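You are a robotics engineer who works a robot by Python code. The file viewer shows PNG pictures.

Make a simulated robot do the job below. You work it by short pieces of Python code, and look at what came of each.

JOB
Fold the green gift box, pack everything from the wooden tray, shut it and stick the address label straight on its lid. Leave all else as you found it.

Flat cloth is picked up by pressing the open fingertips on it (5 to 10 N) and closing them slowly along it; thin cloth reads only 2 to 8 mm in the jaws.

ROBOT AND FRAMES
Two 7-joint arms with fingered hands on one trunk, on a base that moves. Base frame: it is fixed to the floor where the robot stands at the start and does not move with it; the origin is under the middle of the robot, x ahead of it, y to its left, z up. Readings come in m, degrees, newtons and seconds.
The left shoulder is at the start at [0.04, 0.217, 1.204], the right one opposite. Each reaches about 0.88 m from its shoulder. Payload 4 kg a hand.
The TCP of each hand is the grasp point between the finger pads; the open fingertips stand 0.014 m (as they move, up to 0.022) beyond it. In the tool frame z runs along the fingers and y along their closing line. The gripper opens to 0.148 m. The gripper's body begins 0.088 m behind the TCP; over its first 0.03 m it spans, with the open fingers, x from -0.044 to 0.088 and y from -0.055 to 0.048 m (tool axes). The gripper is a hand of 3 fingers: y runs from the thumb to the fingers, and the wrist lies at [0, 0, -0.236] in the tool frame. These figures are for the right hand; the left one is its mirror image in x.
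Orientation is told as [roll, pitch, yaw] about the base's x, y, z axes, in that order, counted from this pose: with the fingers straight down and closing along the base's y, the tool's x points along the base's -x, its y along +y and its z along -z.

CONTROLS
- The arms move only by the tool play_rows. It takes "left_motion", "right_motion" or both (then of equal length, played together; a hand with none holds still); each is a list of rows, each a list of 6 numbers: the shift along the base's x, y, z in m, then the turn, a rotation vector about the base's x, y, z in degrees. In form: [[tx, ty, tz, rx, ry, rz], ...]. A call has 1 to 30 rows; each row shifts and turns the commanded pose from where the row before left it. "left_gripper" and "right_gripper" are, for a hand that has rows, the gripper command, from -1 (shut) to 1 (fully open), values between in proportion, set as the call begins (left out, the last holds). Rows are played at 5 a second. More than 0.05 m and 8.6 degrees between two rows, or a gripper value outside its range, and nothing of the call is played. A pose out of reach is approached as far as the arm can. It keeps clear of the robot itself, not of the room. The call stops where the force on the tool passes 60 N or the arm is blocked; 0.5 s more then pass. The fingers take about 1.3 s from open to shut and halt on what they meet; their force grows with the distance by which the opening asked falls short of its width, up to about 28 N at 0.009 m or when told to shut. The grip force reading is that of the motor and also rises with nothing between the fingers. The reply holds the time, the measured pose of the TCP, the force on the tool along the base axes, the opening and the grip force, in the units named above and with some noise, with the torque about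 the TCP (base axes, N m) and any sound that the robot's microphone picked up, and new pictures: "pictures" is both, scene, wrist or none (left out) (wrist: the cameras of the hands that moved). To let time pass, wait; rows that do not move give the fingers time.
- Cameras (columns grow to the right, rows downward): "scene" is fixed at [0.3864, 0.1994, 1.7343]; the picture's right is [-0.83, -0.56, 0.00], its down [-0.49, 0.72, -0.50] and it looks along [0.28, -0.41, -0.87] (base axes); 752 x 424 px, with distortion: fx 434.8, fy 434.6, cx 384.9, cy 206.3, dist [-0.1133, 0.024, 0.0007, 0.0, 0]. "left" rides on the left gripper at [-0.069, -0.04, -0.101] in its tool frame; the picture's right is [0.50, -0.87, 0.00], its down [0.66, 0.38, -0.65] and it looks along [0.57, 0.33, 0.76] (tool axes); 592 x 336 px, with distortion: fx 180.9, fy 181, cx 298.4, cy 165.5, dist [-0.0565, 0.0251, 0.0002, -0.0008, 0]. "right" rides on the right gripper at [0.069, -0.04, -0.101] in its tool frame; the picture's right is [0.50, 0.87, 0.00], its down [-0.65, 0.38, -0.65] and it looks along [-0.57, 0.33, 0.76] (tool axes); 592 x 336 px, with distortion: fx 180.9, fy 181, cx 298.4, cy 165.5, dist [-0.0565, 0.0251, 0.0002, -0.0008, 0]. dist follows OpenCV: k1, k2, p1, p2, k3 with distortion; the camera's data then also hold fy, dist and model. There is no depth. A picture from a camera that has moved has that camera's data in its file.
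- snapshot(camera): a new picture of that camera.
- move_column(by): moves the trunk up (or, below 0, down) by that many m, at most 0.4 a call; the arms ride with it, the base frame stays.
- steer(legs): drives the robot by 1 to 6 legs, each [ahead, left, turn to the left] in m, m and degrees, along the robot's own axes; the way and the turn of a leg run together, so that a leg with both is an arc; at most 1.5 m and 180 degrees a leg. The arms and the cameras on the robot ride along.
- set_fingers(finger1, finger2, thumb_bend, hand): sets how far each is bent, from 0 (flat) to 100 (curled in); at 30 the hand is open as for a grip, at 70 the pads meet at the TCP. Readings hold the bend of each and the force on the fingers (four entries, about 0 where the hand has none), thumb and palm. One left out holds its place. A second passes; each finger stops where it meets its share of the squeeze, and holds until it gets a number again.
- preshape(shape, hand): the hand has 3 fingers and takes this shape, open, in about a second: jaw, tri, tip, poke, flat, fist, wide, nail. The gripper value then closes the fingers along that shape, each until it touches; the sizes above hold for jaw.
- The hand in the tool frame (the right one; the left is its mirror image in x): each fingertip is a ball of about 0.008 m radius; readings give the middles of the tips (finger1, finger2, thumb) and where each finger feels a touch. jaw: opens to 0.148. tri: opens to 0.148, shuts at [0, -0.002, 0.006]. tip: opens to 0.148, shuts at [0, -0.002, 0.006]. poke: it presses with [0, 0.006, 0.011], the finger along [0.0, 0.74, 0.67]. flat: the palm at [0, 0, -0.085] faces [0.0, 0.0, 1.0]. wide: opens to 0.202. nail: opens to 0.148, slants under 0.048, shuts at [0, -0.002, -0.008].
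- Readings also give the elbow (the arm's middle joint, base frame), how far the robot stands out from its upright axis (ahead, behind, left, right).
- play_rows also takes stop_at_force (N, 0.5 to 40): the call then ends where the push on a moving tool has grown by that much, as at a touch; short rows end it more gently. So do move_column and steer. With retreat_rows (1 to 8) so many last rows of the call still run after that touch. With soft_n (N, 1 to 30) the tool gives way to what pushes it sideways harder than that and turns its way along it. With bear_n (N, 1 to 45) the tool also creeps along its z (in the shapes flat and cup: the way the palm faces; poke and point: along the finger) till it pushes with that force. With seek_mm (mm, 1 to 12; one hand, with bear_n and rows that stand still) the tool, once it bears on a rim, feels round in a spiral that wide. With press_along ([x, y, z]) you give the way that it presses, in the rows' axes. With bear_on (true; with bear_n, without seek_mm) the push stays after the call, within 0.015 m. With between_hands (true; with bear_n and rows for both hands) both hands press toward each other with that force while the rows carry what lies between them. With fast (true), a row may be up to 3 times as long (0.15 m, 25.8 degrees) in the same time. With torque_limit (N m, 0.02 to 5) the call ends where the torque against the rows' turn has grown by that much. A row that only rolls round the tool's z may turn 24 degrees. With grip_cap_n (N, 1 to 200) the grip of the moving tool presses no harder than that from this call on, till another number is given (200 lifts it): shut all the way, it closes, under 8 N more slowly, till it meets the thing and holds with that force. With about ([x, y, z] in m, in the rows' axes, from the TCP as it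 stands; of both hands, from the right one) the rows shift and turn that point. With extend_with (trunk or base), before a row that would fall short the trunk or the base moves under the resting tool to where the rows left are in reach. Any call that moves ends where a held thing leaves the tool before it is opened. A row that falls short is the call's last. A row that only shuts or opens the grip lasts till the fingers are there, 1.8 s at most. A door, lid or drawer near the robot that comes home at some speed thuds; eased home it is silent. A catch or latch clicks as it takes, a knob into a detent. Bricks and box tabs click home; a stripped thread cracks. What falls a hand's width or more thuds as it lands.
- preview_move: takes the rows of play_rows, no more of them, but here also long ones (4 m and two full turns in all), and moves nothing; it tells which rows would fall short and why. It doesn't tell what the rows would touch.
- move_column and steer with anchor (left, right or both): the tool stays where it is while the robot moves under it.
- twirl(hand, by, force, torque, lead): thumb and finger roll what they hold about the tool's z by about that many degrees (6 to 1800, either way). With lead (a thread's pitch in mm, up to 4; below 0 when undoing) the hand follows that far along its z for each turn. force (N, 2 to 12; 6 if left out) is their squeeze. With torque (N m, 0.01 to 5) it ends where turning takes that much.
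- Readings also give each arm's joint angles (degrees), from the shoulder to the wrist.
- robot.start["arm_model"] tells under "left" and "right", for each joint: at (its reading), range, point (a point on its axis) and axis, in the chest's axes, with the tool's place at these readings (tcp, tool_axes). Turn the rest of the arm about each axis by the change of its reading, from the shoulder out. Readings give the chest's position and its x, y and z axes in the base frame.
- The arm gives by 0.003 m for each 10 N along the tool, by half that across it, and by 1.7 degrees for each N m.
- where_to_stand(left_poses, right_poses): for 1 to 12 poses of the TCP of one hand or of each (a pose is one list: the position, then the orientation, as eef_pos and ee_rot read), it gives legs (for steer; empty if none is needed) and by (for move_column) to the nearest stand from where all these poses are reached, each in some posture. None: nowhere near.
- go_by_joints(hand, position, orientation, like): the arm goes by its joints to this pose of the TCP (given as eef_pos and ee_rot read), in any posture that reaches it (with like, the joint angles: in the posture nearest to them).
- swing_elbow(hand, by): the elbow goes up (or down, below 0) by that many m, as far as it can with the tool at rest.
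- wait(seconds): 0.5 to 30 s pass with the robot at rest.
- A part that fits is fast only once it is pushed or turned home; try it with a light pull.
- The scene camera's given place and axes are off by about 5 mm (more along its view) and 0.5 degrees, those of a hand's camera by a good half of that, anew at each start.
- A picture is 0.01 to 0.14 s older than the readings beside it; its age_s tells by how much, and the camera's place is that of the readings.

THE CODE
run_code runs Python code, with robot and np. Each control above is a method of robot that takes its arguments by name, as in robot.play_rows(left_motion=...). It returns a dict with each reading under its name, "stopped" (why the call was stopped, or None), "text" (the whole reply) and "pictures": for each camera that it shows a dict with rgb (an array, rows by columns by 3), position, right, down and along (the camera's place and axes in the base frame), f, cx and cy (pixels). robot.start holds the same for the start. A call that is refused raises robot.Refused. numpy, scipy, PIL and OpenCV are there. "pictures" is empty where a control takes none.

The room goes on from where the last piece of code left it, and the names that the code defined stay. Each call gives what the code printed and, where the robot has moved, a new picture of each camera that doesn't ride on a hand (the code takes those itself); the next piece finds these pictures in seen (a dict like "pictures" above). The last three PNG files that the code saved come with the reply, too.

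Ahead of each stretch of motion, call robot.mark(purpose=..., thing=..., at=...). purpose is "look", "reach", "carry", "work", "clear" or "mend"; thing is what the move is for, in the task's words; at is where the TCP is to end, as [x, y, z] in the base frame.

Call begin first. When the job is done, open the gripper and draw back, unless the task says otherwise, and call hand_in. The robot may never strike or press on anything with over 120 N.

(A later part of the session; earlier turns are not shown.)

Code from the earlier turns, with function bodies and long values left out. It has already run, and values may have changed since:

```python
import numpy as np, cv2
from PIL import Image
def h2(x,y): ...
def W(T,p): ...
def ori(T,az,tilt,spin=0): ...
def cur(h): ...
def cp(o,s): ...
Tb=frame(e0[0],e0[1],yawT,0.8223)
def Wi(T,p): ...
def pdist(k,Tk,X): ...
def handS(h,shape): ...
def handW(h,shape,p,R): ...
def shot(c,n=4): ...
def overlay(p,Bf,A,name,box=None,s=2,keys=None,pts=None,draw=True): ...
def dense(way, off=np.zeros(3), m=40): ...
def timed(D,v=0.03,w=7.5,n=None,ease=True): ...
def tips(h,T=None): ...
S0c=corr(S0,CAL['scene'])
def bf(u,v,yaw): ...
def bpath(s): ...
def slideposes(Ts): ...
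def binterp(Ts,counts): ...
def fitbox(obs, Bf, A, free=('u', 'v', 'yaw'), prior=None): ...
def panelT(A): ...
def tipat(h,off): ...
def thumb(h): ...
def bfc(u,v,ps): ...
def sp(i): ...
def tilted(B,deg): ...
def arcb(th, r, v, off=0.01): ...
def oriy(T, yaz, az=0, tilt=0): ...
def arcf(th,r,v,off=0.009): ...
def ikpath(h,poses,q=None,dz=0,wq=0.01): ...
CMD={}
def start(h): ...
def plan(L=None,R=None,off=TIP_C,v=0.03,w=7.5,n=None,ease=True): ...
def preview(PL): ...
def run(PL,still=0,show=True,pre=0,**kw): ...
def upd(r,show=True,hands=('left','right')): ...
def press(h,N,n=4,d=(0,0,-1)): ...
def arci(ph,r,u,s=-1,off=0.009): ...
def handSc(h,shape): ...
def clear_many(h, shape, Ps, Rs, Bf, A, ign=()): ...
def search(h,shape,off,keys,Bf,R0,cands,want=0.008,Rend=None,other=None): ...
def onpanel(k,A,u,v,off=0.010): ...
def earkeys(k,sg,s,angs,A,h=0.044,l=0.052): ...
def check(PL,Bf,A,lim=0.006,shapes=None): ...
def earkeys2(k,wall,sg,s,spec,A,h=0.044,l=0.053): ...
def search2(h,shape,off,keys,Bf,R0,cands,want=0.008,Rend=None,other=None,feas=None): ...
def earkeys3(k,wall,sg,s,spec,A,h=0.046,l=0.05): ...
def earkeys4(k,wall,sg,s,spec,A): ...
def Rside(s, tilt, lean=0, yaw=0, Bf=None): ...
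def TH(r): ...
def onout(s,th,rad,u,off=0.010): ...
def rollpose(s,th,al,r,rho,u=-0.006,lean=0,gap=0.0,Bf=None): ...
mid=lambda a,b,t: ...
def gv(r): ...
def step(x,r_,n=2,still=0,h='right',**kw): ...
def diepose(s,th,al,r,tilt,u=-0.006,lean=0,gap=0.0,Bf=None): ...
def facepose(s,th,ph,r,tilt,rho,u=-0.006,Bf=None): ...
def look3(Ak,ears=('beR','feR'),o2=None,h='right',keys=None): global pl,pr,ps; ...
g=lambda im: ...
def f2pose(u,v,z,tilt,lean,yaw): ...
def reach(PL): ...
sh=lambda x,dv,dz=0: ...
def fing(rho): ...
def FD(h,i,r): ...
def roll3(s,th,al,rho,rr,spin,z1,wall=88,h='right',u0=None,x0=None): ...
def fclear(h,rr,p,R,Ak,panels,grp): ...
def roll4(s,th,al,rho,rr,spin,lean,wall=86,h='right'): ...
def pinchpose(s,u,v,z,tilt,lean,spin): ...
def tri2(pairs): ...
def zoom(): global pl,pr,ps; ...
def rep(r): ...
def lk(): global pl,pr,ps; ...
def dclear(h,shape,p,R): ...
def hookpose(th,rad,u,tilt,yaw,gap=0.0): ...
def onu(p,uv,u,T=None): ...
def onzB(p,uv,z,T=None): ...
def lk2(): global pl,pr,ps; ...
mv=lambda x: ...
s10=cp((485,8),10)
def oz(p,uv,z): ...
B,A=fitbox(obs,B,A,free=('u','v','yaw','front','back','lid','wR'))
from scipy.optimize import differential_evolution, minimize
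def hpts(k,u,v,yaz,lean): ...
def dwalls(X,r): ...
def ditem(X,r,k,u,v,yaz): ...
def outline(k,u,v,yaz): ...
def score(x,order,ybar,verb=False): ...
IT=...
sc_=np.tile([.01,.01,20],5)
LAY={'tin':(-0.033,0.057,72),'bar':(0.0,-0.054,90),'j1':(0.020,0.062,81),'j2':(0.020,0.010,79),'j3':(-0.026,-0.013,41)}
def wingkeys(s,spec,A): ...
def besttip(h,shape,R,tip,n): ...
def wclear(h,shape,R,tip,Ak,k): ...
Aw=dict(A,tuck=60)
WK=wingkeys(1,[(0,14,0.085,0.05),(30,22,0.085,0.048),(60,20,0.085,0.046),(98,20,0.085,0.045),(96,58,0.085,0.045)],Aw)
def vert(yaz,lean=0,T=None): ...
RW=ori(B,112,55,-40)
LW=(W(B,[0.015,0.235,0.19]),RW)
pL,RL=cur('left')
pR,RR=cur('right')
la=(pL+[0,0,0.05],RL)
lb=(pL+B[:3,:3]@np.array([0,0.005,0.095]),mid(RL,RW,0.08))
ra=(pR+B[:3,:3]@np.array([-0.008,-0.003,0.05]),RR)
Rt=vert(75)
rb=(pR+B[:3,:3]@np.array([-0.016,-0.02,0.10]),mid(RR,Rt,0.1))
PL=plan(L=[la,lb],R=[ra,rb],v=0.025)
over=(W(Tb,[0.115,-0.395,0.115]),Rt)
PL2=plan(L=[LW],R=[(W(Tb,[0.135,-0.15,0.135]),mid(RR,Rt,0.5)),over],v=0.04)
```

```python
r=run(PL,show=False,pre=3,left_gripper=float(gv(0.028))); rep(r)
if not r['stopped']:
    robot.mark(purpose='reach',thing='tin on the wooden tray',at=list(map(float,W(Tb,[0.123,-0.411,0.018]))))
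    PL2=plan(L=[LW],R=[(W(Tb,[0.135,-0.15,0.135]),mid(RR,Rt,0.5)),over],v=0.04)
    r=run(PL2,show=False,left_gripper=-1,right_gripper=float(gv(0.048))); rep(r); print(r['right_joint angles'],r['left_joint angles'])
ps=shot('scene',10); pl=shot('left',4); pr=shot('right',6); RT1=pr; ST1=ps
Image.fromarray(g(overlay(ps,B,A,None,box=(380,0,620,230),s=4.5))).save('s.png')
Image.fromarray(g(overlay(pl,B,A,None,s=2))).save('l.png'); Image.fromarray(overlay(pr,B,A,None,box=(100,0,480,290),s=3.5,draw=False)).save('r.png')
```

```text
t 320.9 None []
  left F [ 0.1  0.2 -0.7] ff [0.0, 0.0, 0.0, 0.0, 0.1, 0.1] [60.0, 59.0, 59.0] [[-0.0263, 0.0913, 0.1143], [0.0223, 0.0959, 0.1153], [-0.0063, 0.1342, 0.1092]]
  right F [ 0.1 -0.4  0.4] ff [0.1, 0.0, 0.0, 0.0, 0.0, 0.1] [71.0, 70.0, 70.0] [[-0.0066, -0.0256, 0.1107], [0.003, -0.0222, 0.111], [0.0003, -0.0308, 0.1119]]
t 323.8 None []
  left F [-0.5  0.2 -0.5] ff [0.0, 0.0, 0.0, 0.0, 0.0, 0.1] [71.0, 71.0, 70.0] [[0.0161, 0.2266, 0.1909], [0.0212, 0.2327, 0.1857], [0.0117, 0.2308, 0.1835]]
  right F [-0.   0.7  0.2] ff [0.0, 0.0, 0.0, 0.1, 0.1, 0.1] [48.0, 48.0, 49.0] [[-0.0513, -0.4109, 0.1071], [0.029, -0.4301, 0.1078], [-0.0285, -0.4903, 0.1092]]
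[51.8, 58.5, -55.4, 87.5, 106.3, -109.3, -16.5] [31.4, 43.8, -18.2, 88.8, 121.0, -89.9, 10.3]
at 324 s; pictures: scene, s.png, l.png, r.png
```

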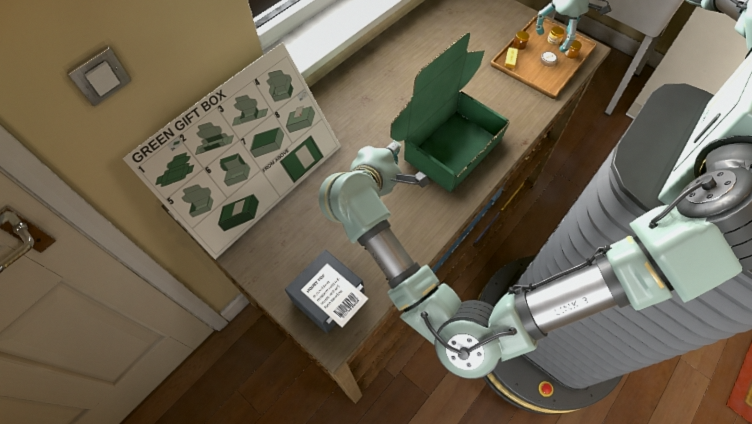

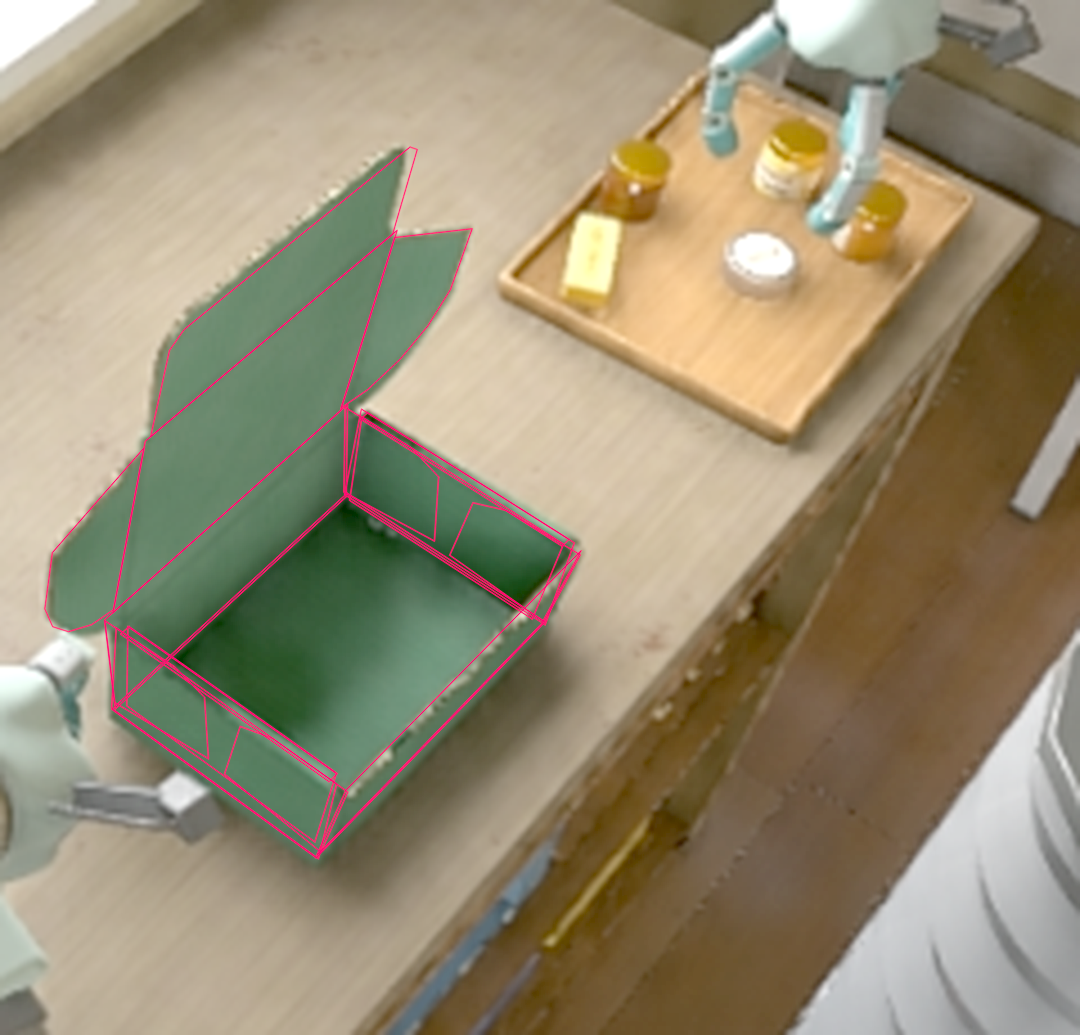

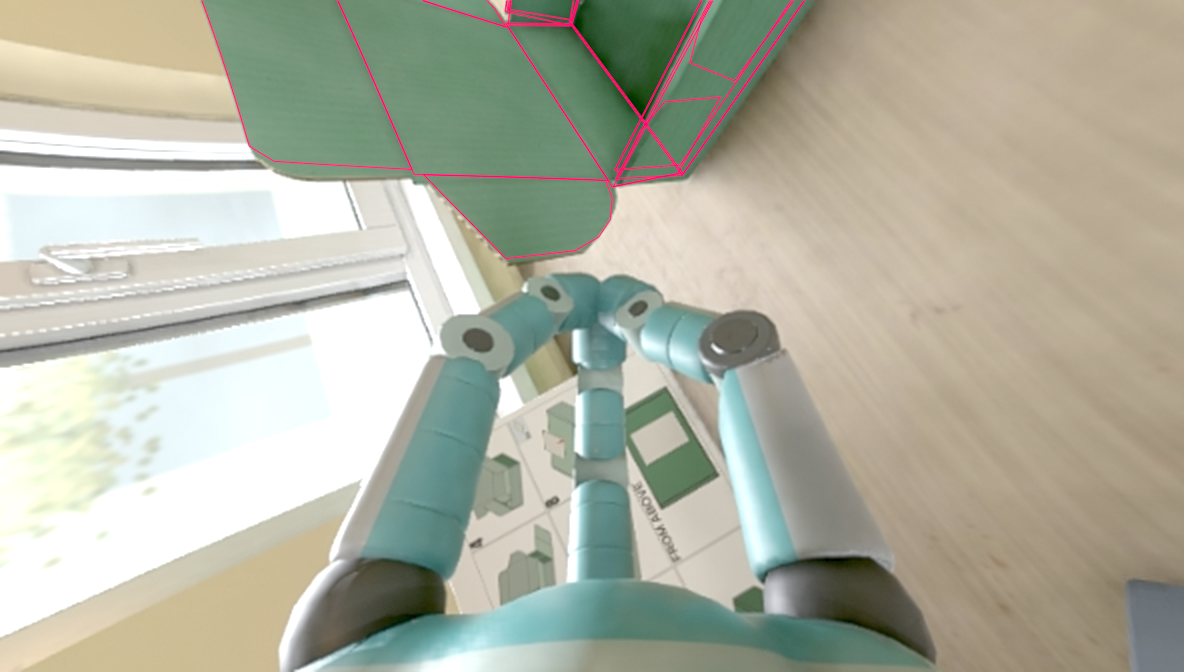

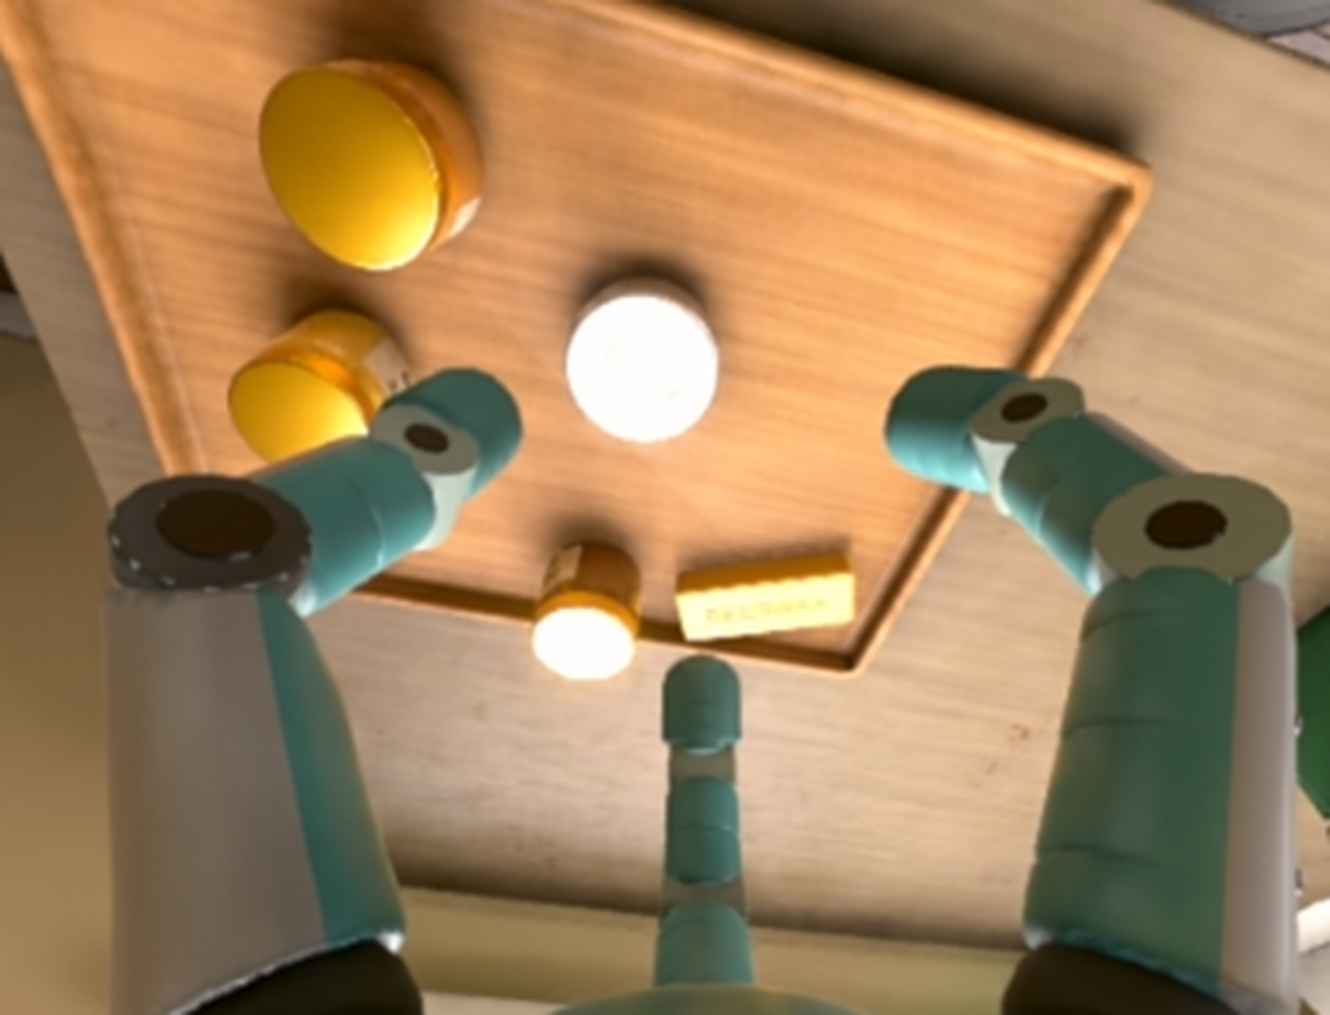

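```python
r35=cp((100,0),3.5)
def circ(p,pts,z):
    Q=np.array([oz(p,q,z)[:2] for q in pts]); s=np.linalg.lstsq(np.c_[2*Q,np.ones(len(Q))],(Q**2).sum(1),rcond=None)[0]; R=np.sqrt(s[2]+s[0]**2+s[1]**2); return s[:2],R,np.std(np.linalg.norm(Q-s[:2],axis=1))
OUT={'orange':([(260,135),(285,80),(335,66),(400,110),(437,180),(425,245),(380,269),(310,235)],(899,363)),
     'tin':([(567,365),(640,293),(718,365),(643,441),(590,420),(695,312)],(640,487)),
     'light':([(228,402),(275,362),(340,388),(365,428),(260,452)],(727,222)),
     'dark':([(531,641),(580,607),(634,644),(585,679)],(376,272))}
for n,(pts,sc0) in OUT.items():
    best=min(((np.linalg.norm(circ(RT1,[r35(*q) for q in pts],z)[0]-oz(S0c,s10(*sc0),z)[:2]),z) for z in np.arange(0.005,0.07,0.0005)))
    c_,R_,e_=circ(RT1,[r35(*q) for q in pts],best[1]); print(n,'z',round(best[1],4),'miss',round(best[0],4),c_.round(4),'R',round(R_,4),round(e_,4))
for a,b in [((677,594),(333,405)),((853,569),(303,573)),((854,621),(201,553)),((688,640),(236,393))]:
    X,e=tri2([(RT1,r35(*a)),(S0c,s10(*b))]); print('bar',Wi(Tb,X).round(4),e)
for a,b in [((857,673),(58,538)),((1151,172),(700,885))]:
    X,e=tri2([(RT1,r35(*a)),(S0c,s10(*b))]); print('rim',Wi(Tb,X).round(4),e)
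Image.fromarray(overlay(RT1,B,A,None,box=(240,140,360,205),s=10,draw=False)).save('r.png')
Image.fromarray(overlay(RT1,B,A,None,box=(155,5,260,140),s=8,draw=False)).save('r2.png'); print(Wi(Tb,RT1['position']))
```

```text
orange z 0.0395 miss 0.0002 [ 0.0841 -0.4887] R 0.0205 0.0004
tin z 0.0175 miss 0.0003 [ 0.1239 -0.4098] R 0.0249 0.0004
light z 0.042 miss 0.0006 [ 0.1554 -0.5083] R 0.0197 0.0004
dark z 0.043 miss 0.0037 [ 0.2281 -0.4105] R 0.0204 0.0001
bar [ 0.2135 -0.3762  0.0185] [0.0, 0.0]
bar [ 0.1833 -0.309   0.0158] [0.5, 0.5]
bar [ 0.2109 -0.296   0.0155] [0.5, 0.5]
bar [ 0.2406 -0.3642  0.016 ] [0.7, 0.7]
rim [ 0.2481 -0.277   0.0109] [0.1, 0.1]
rim [ 0.0318 -0.2829  0.0094] [0.2, 0.2]
[ 0.04115626 -0.41418074  0.21666467]
at 324 s; pictures: r.png, r2.png
```

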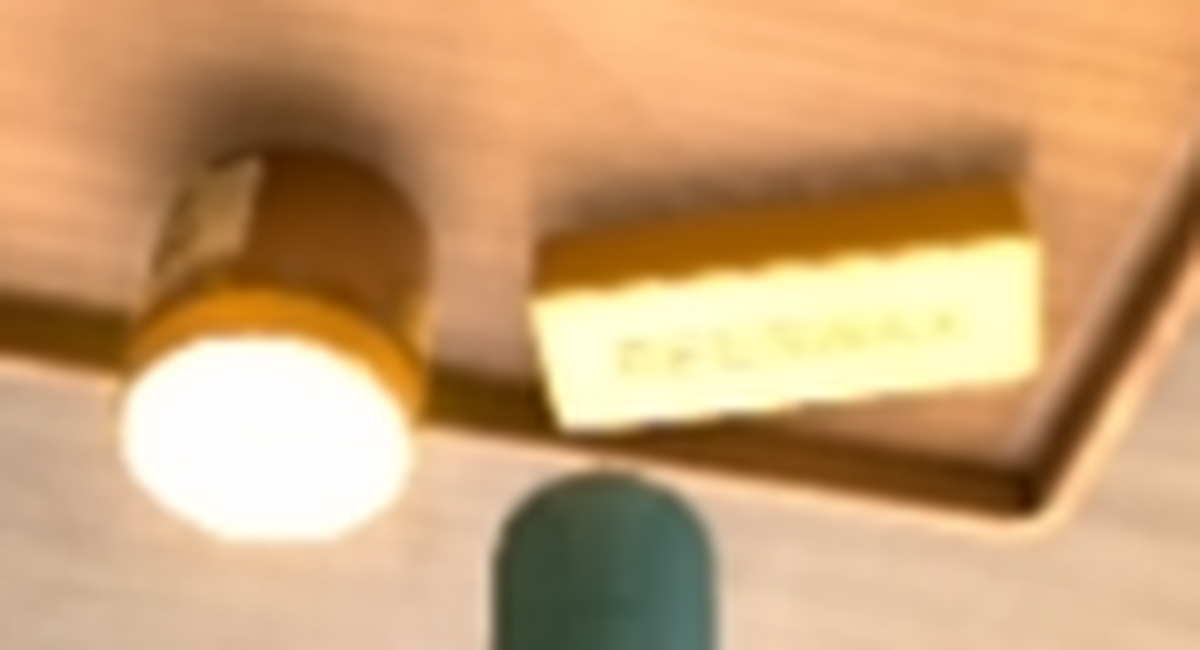

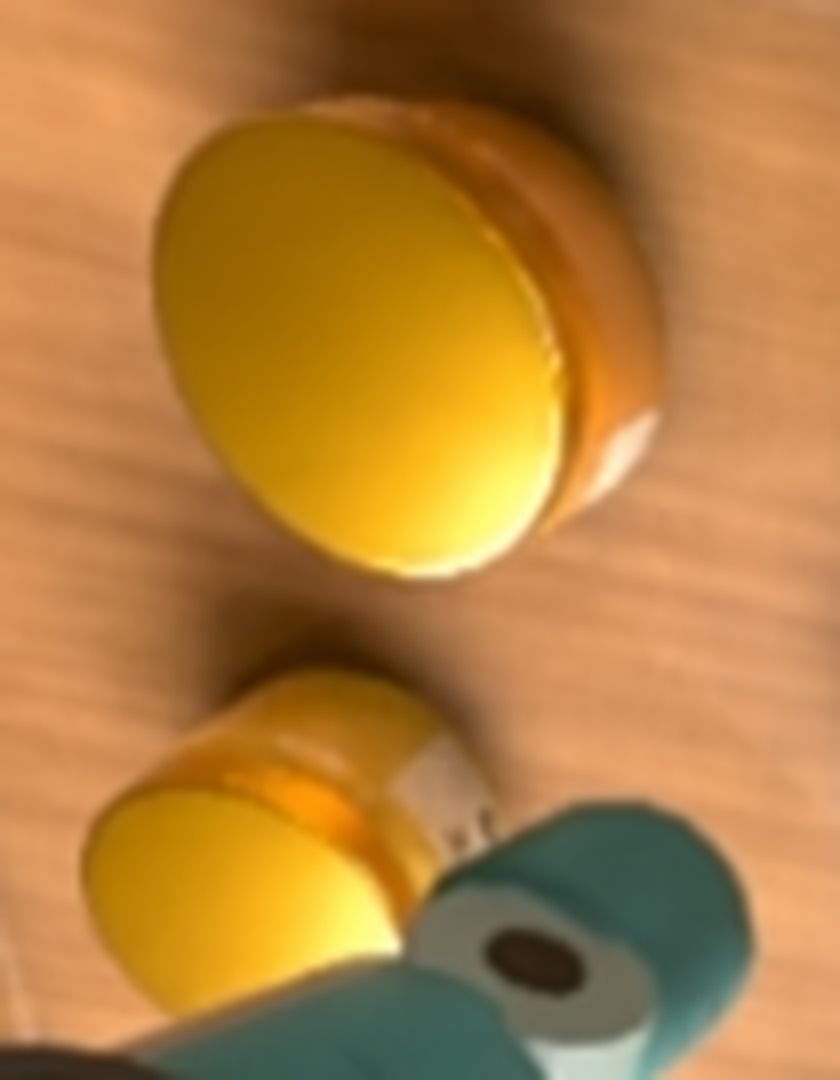

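```python
POS={'tin':(0.1239,-0.4098),'orange':(0.0841,-0.4887),'light':(0.1554,-0.5083),'dark':(0.228,-0.4098),'bar':(0.2121,-0.3364)}
def repR(r,T=None):
    T=Tb if T is None else T
    print('t',r['time_s'],r['stopped'],[l for l in r['text'].split('\n') if not l.startswith(('time_s','left_','right_','trunk','robot x','stands','chest','left joints allow','right joints allow')) and l.strip()],'F',(T[:3,:3].T@np.array(r['right_wrist_force'])).round(1),'gap',r['right_finger_gap'],r['right_grasp_force'],'ff',r['right_finger forces'],r['right_bend'],'tcp',Wi(T,r['right_eef_pos']).round(4),tips('right',T).tolist(),r['right_joint angles'])
gt=(W(Tb,[*POS['tin'],0.019]),vert(72)); ga=(gt[0]+[0,0,0.04],gt[1])
PL=plan(R=[ga,gt],v=0.02); r=run(PL,show=False,right_gripper=float(gv(0.044))); repR(r)
pr=shot('right',3); Image.fromarray(overlay(pr,B,A,None,s=2,draw=False,pts=[W(Tb,[*POS['tin'],0.0175])])).save('r.png')
if abs(r['right_wrist_force'][2])<3:
    r=upd(robot.play_rows(right_motion=[[0]*6],right_gripper=-1,grip_cap_n=10),show=False); repR(r)
    pr=shot('right',3); Image.fromarray(overlay(pr,B,A,None,s=2,draw=False)).save('r2.png')
```

```text
t 325.6 None [] F [-0.9 -0.3  0.4] gap 0.0721 0.1 ff [0.1, 0.1, 0.0, 0.0, 0.1, 0.0] [51.0, 51.0, 51.0] tcp [ 0.1206 -0.4121  0.0198] [[0.0911, -0.3802, 0.0142], [0.1631, -0.4032, 0.0144], [0.1069, -0.4546, 0.0143]] [43.1, 53.1, -53.5, 74.6, 94.2, -95.0, -28.3]
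t 327.4 None [] F [ 0.9 -0.8 -0.8] gap 0.0452 10.6 ff [9.0, 8.1, 0.0, 0.0, 8.7, 0.0] [58.0, 57.0, 58.0] tcp [ 0.1205 -0.4124  0.0199] [[0.1002, -0.3905, 0.0131], [0.1509, -0.4053, 0.014], [0.112, -0.4404, 0.0144]] [43.1, 53.2, -53.5, 74.6, 94.2, -95.0, -28.3]
at 327 s; pictures: scene, r.png, r2.png
```

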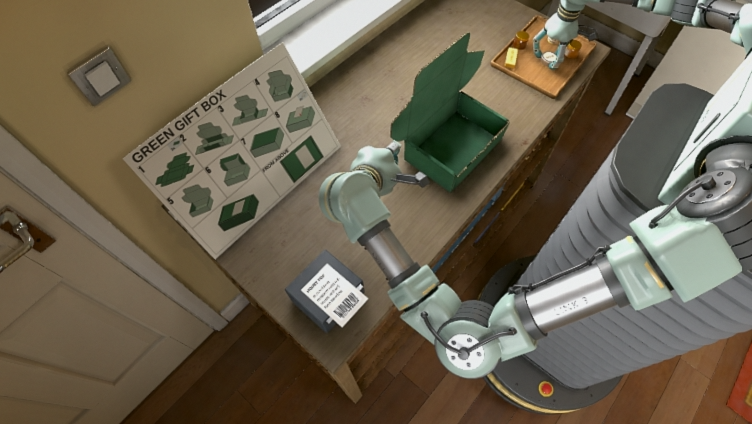

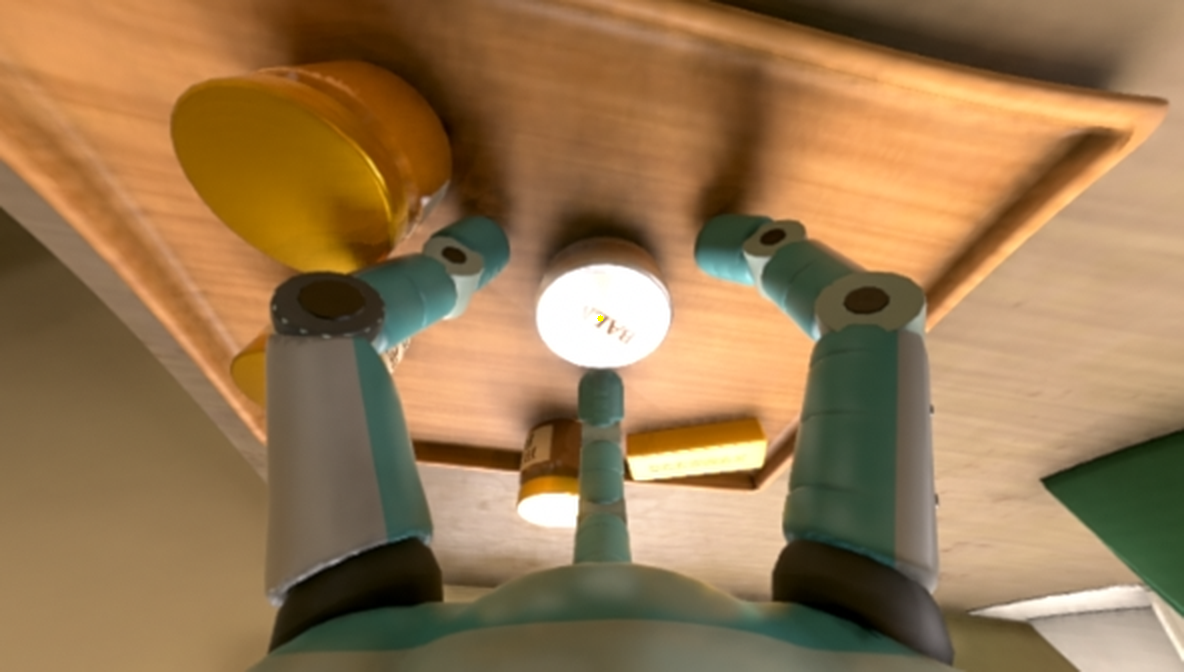

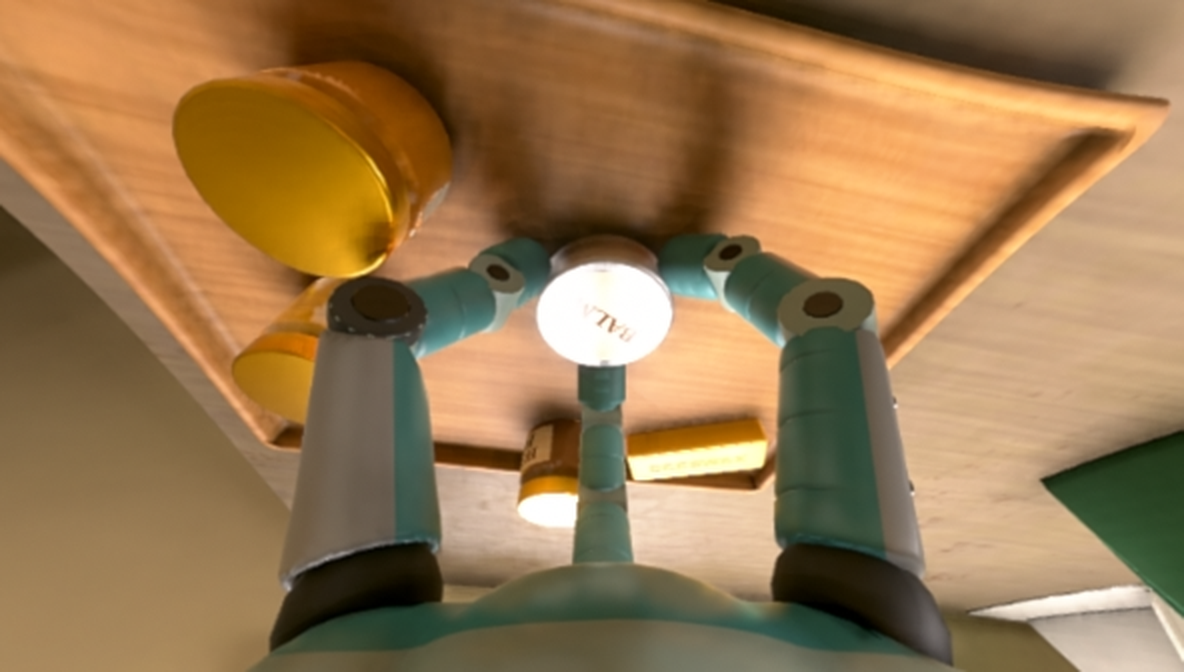

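```python
def carry(name,uv,yaz,zt,lean=0,off=(0,0,0),shape=0.031,zc=0.112,go=True):
    p0,R0=cur('right'); z0=Wi(Tb,p0)[2]; R1_=oriy(B,yaz,180,lean); pf=W(B,[uv[0],uv[1],zt])-R1_@np.array(off); up_=np.array([0,0,1.]); dz=zc-0.02
    d=pf-p0; d[2]=0; e=d/np.linalg.norm(d)
    K=[(p0+up_*0.035,R0),(p0+up_*(dz-0.02)+e*0.025,mid(R0,R1_,0.05)),(p0+up_*dz+e*0.085,mid(R0,R1_,0.25)),(pf+up_*(dz+0.003)-e*0.05,R1_),(pf+up_*(dz-0.008)-e*0.008,R1_),(pf+up_*0.05,R1_)]
    PL=plan(R=K,v=0.036,w=8); CMD['right']=K[-1]; PL2=plan(R=[(pf+up_*0.005,R1_)],v=0.015); CMD.pop('right')
    check({'right':PL['right']+PL2['right']},B,A,0.004,{'right':shape,'left':0.008}); ok=reach({'right':PL['right']+PL2['right']})
    if not(ok and go): return
    robot.mark(purpose='carry',thing=name,at=list(map(float,pf)))
    r=run(PL,show=False); repR(r,B); return pf,R1_
def setdown(pf,R1_,f=2.5):
    CMD.pop('right',None); r=run(plan(R=[(pf+[0,0,0.005],R1_)],v=0.014),show=False); repR(r,B)
    if abs(r['right_wrist_force'][2])<f: r=upd(robot.play_rows(right_motion=[[0,0,-0.002,0,0,0]]*6,stop_at_force=f),show=False); repR(r,B)
    return r
def look():
    global ps,pr
    ps=shot('scene',6); pr=shot('right',3)
    Image.fromarray(g(overlay(ps,B,A,None,box=(385,5,615,205),s=4.5,draw=False))).save('s.png'); Image.fromarray(g(overlay(pr,B,A,None,s=2,keys=['base']))).save('r.png')
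out=carry('tin',LAY['tin'][:2],72,0.0174); look()
```

```text
hands (110, 'f13', 'wrist')
t 331.6 None [] F [ 0.1  0.7 -0.6] gap 0.0452 9.9 ff [8.8, 8.1, 0.1, 0.0, 8.4, 0.0] [58.0, 57.0, 58.0] tcp [-0.0307  0.0554  0.0672] [[-0.051, 0.0774, 0.0608], [-0.0011, 0.0622, 0.0618], [-0.0395, 0.0275, 0.0617]] [60.5, -0.6, -76.0, 71.7, 95.2, -113.4, 35.3]
at 332 s; pictures: scene, s.png, r.png
```

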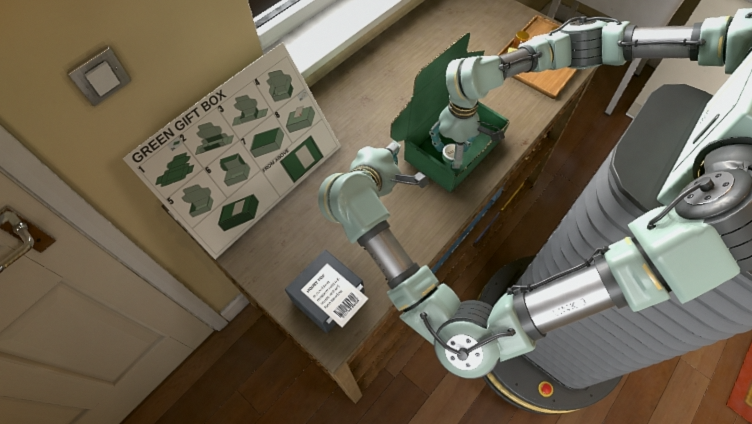

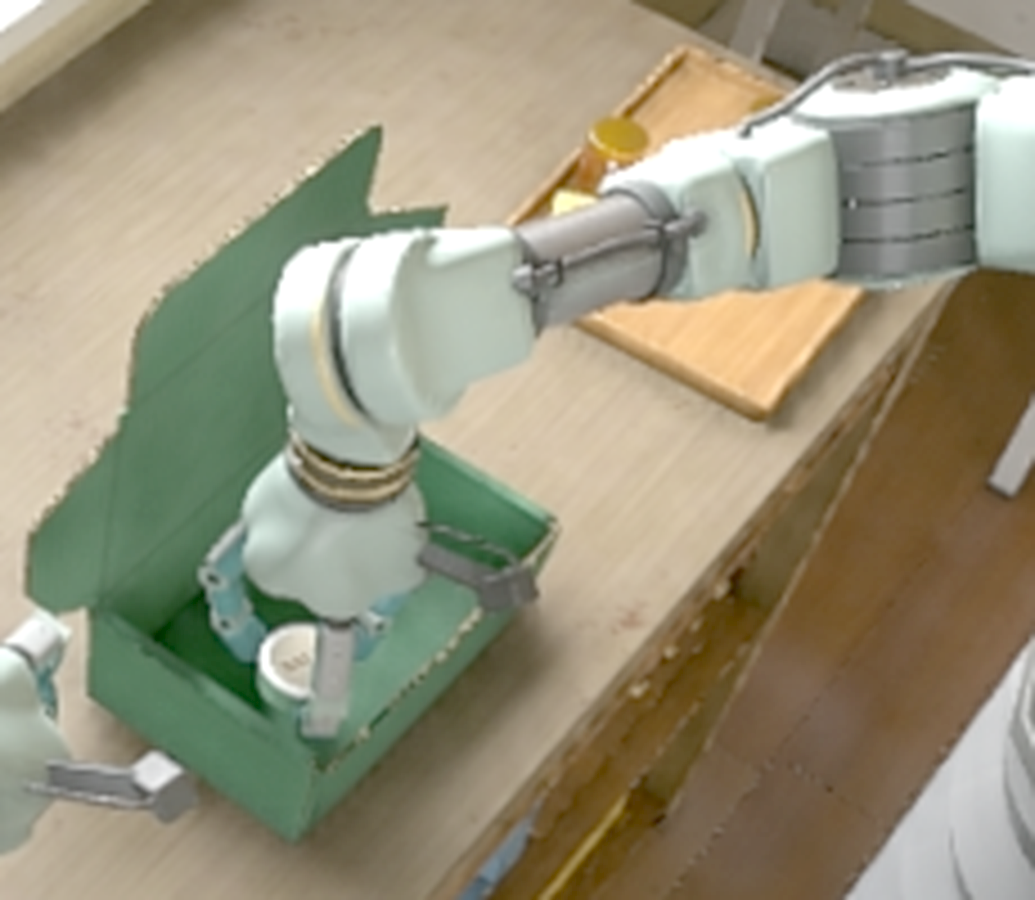

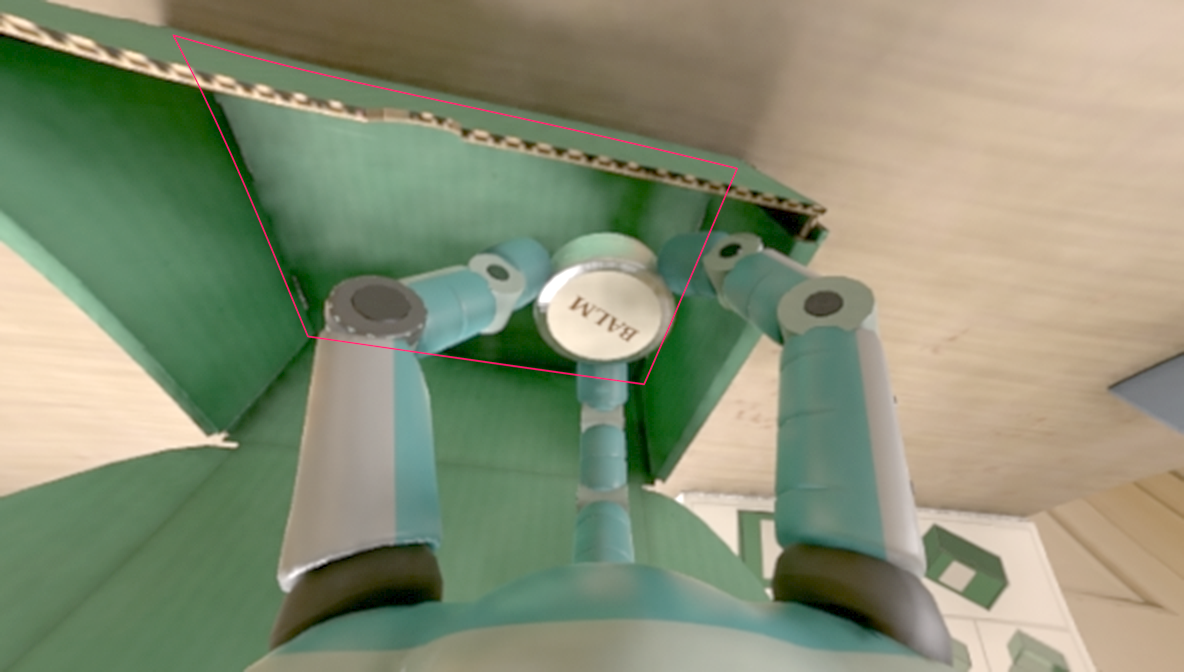

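```python
r=setdown(*out)
def leave(rop,target,Rt_,name,at,rnext,zc=0.105,w=8):
    CMD.pop('right',None); p0,R0=cur('right'); up_=np.array([0,0,1.]); z0=Wi(Tb,p0)[2]; d=target-p0; d[2]=0; e=d/np.linalg.norm(d)
    robot.mark(purpose='clear',thing='green gift box',at=list(map(float,p0+up_*(zc-z0))))
    PL=plan(R=[(p0+up_*0.035,R0),(p0+up_*(0.088-z0),R0)],v=0.022); r=run(PL,show=False,pre=3,right_gripper=float(gv(rop))); repR(r,B)
    if r['stopped']: return
    robot.mark(purpose='reach',thing=name,at=list(map(float,at)))
    K=[(p0+up_*(zc-z0)+e*0.03,mid(R0,Rt_,0.03)),(p0+up_*(zc+0.005-z0)+e*0.19,mid(R0,Rt_,0.42)),(np.r_[target[:2],p0[2]+zc-z0]-e*0.04,mid(R0,Rt_,0.9)),(target,Rt_)]
    PL=plan(R=K,v=0.04,w=w); check(PL,B,A,0.006,{'right':max(rop,rnext),'left':0.008})
    if reach(PL): r=run(PL,show=False,right_gripper=float(gv(rnext))); repR(r)
ax=np.array([np.cos(np.radians(113.9)),np.sin(np.radians(113.9))]); ny=np.array([ax[1],-ax[0]])
Rb=vert(203.9); cb=np.array(POS['bar'])+0.004*ax; rb_=0.035
gb=(W(Tb,[*(cb-ny*(0.0075)),0.018]),Rb); print(Wi(Tb,gb[0]),[Wi(Tb,gb[0]+Rb@FD('right',i,rb_)).round(4) for i in range(3)])
print('rim inner',[oz(RT1,cp((240,140),10)(*q),z).round(4) for q,z in [((760,445),0.002),((1010,462),0.002),((760,478),0.013),((1020,517),0.013)]])
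leave(0.036,gb[0]+[0,0,0.05],Rb,'wax bar on the wooden tray',gb[0],rb_); look()
```

```text
t 333.0 None [] F [ 0.6 -0.7  0.7] gap 0.0452 9.7 ff [9.5, 8.1, 0.0, 0.0, 8.4, 0.1] [58.0, 57.0, 58.0] tcp [-0.0347  0.0588  0.0218] [[-0.0549, 0.0808, 0.0152], [-0.0051, 0.0656, 0.0167], [-0.0434, 0.0308, 0.0162]] [56.3, -2.0, -76.7, 67.0, 87.5, -107.1, 29.8]
t 334.7 stopped in row 6 (right hand): the force on the tool changed by as much as was asked; the commanded pose now lies on the row's line, as far along as the tool got ["stopped in row 6 (right hand): the force on the tool changed by as much as was asked; the commanded pose now lies on the row's line, as far along as the tool got"] F [-0.  -0.4  1.5] gap 0.0453 10.2 ff [8.9, 9.1, 0.0, 0.0, 9.2, 0.1] [58.0, 58.0, 58.0] tcp [-0.0343  0.0592  0.0168] [[-0.0545, 0.0811, 0.0101], [-0.0034, 0.0655, 0.012], [-0.0429, 0.0312, 0.0112]] [55.9, -2.3, -76.7, 66.0, 86.5, -106.2, 28.8]
[ 0.20362253 -0.33578155  0.018     ] [array([ 0.1999, -0.3706,  0.012 ]), array([ 0.1753, -0.3152,  0.012 ]), array([ 0.2356, -0.3216,  0.012 ])]
rim inner [array([ 0.2507, -0.3279,  0.002 ]), array([ 0.2437, -0.2846,  0.002 ]), array([ 0.2474, -0.3298,  0.013 ]), array([ 0.2454, -0.2841,  0.013 ])]
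t 338.2 None [] F [ 0.4 -0.   0. ] gap 0.0555 0.2 ff [0.0, 0.0, 0.0, 0.0, 0.0, 0.0] [55.0, 55.0, 55.0] tcp [-0.0345  0.0587  0.0875] [[-0.0581, 0.0857, 0.0813], [0.0006, 0.0667, 0.0821], [-0.0464, 0.0241, 0.0816]] [62.6, -0.3, -76.6, 74.9, 98.1, -115.7, 39.4]
hands (144, 'f1tip', 'palm')
t 343.3 None [] F [ 0.5 -0.6  0.8] gap 0.0549 0.1 ff [0.0, 0.1, 0.1, 0.0, 0.1, 0.1] [55.0, 55.0, 55.0] tcp [ 0.2026 -0.336   0.0694] [[0.1985, -0.3716, 0.0633], [0.1732, -0.3154, 0.0637], [0.2342, -0.3216, 0.0636]] [50.7, 36.3, -41.5, 64.6, 91.0, -115.5, -151.9]
at 343 s; pictures: scene, s.png, r.png
```

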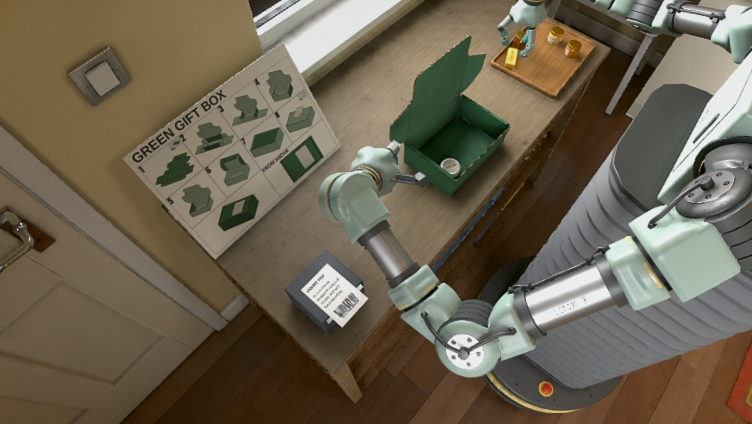

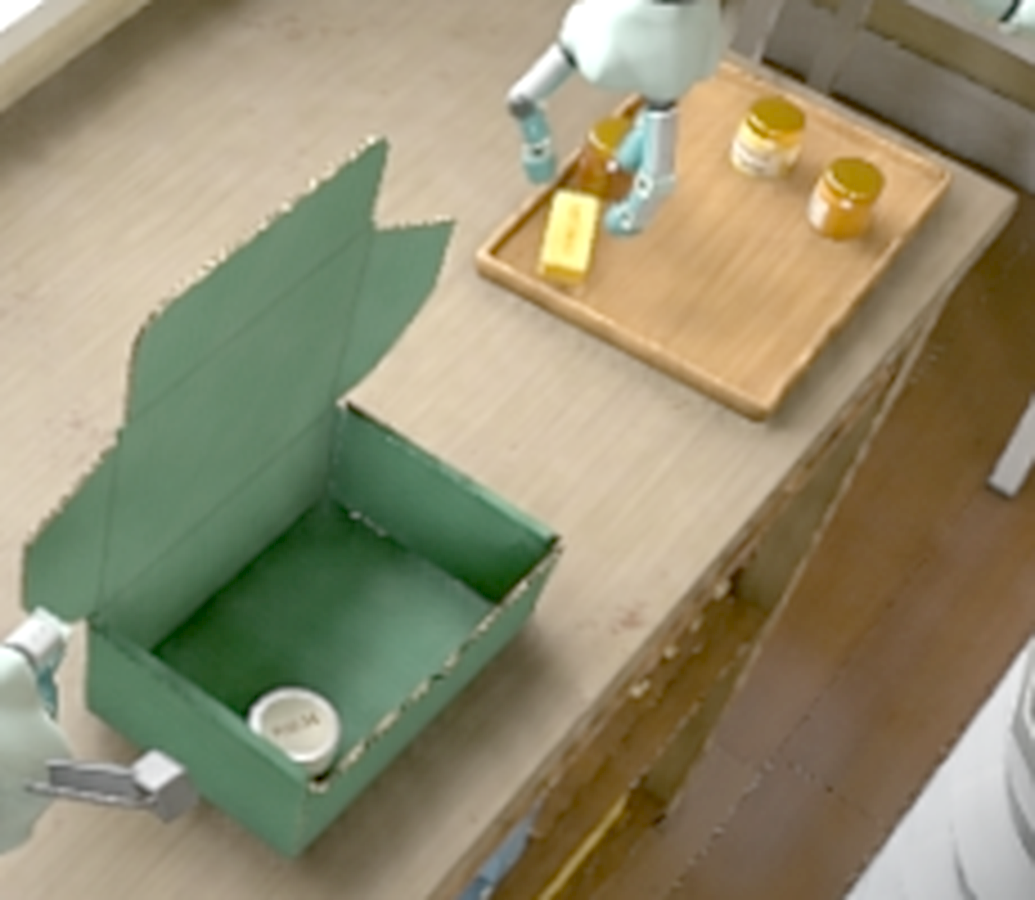

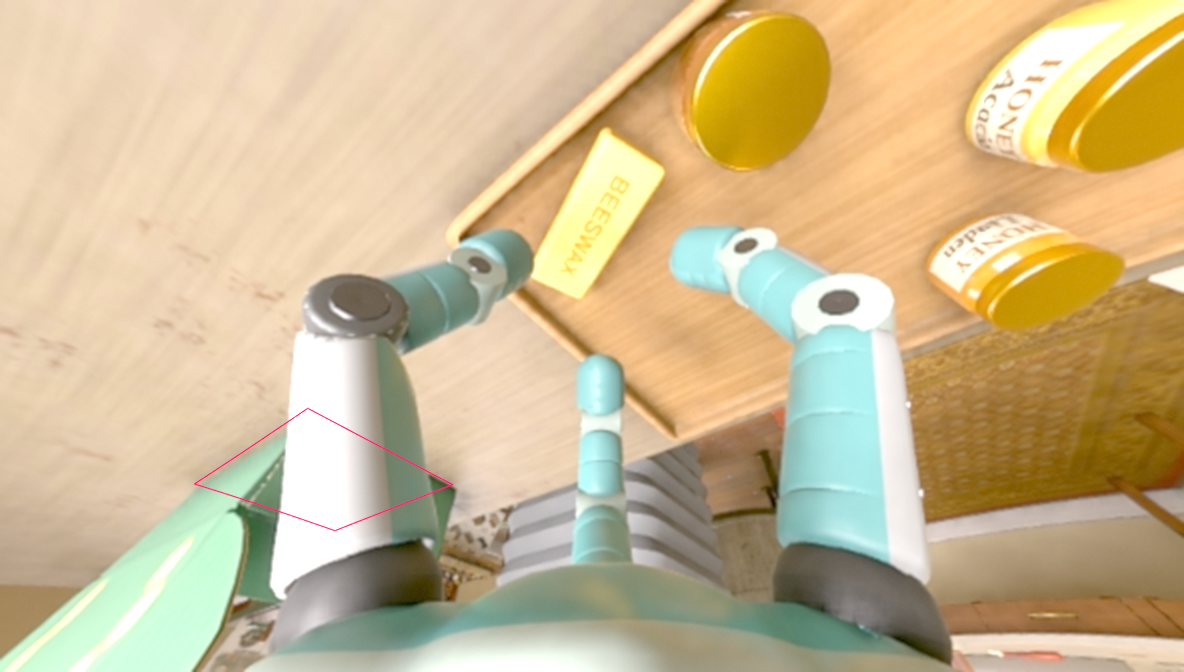

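```python
s45=cp((385,5),4.5); Bold=B
def fitscene(pts,free=('u','v','yaw','lid')):
    M={'FLb':('oL',(-0.075,0.1107)),'BLb':('oL',(0.075,0.1107)),'FRt':('front',(-0.147,-0.1087)),'FLt':('front',(-0.147,0.1087)),'BRt':('oR',(0.075,-0.1848)),'wR':('wR',(0.262,-0.165)),'lidR':('lid',(0.291,-0.1018)),'BLt':('oL',(0.075,0.1848))}
    return fitbox([(ps,s45(*q),*M[k]) for k,q in pts.items()],B,A,free=free)
B2,A2=fitscene({'FLb':(293,855),'BLb':(90,700),'FRt':(562,545),'FLt':(318,788),'BRt':(349,404),'wR':(454,221),'lidR':(375,229)})
print('tin now (old box frame)',onzB(ps,s45(294,725),0.0155).round(4),'new frame',onzB(ps,s45(294,725),0.0155,B2).round(4))
Image.fromarray(g(overlay(ps,B2,A2,None,box=(385,5,615,205),s=4.5))).save('s.png')
for a,b in [((663,170),(677,594)),((581,298),(853,569)),((533,276),(854,621)),((604,128),(688,640))]:
    X,e=tri2([(pr,h2(*a)),(RT1,r35(*b))]); print('bar',Wi(Tb,X).round(4),e,oz(pr,h2(*a),0.016).round(4))
print('rim',[oz(pr,h2(*q),0.012).round(4) for q in [(560,160),(640,90),(470,232)]])
print('dark',circ(pr,[h2(*q) for q in [(690,105),(720,35),(775,13),(829,70),(800,138),(745,170)]],0.042))
a_=overlay(ST1,B,A,None,box=(385,5,615,205),s=3,draw=False); b_=overlay(ps,B,A,None,box=(385,5,615,205),s=3,draw=False); Image.fromarray(g(np.hstack([a_,b_]))).save('c.png')
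```

```text
{'u': (0.14, 0.0008), 'v': (0.0591, 0.0008), 'yaw': (-2.8, 0.3), 'lid': (13.6, 0.7)} res [ 0.   0.2 -0.5  0.5  1.1  0.7  0.6 -0.3 -1.4  0.8  0.4 -0.2 -0.9 -1.9]
tin now (old box frame) [-0.0346  0.0626  0.0155] new frame [-0.0269  0.0524  0.0155]
bar [ 0.2142 -0.377   0.0179] [0.9, 0.9] [ 0.2137 -0.3779  0.016 ]
bar [ 0.1829 -0.3103  0.017 ] [0.7, 0.7] [ 0.1825 -0.3106  0.016 ]
bar [ 0.2083 -0.2994  0.0188] [1.3, 1.3] [ 0.2075 -0.2993  0.016 ]
bar [ 0.2408 -0.3659  0.0167] [1.4, 1.4] [ 0.2409 -0.3672  0.016 ]
rim [array([ 0.2413, -0.3449,  0.012 ]), array([ 0.2429, -0.3853,  0.012 ]), array([ 0.2419, -0.2896,  0.012 ])]
dark (array([ 0.22395201, -0.41297954]), np.float64(0.02090569025713509), np.float64(0.0003963718715929143))
at 343 s; pictures: s.png, c.png
```

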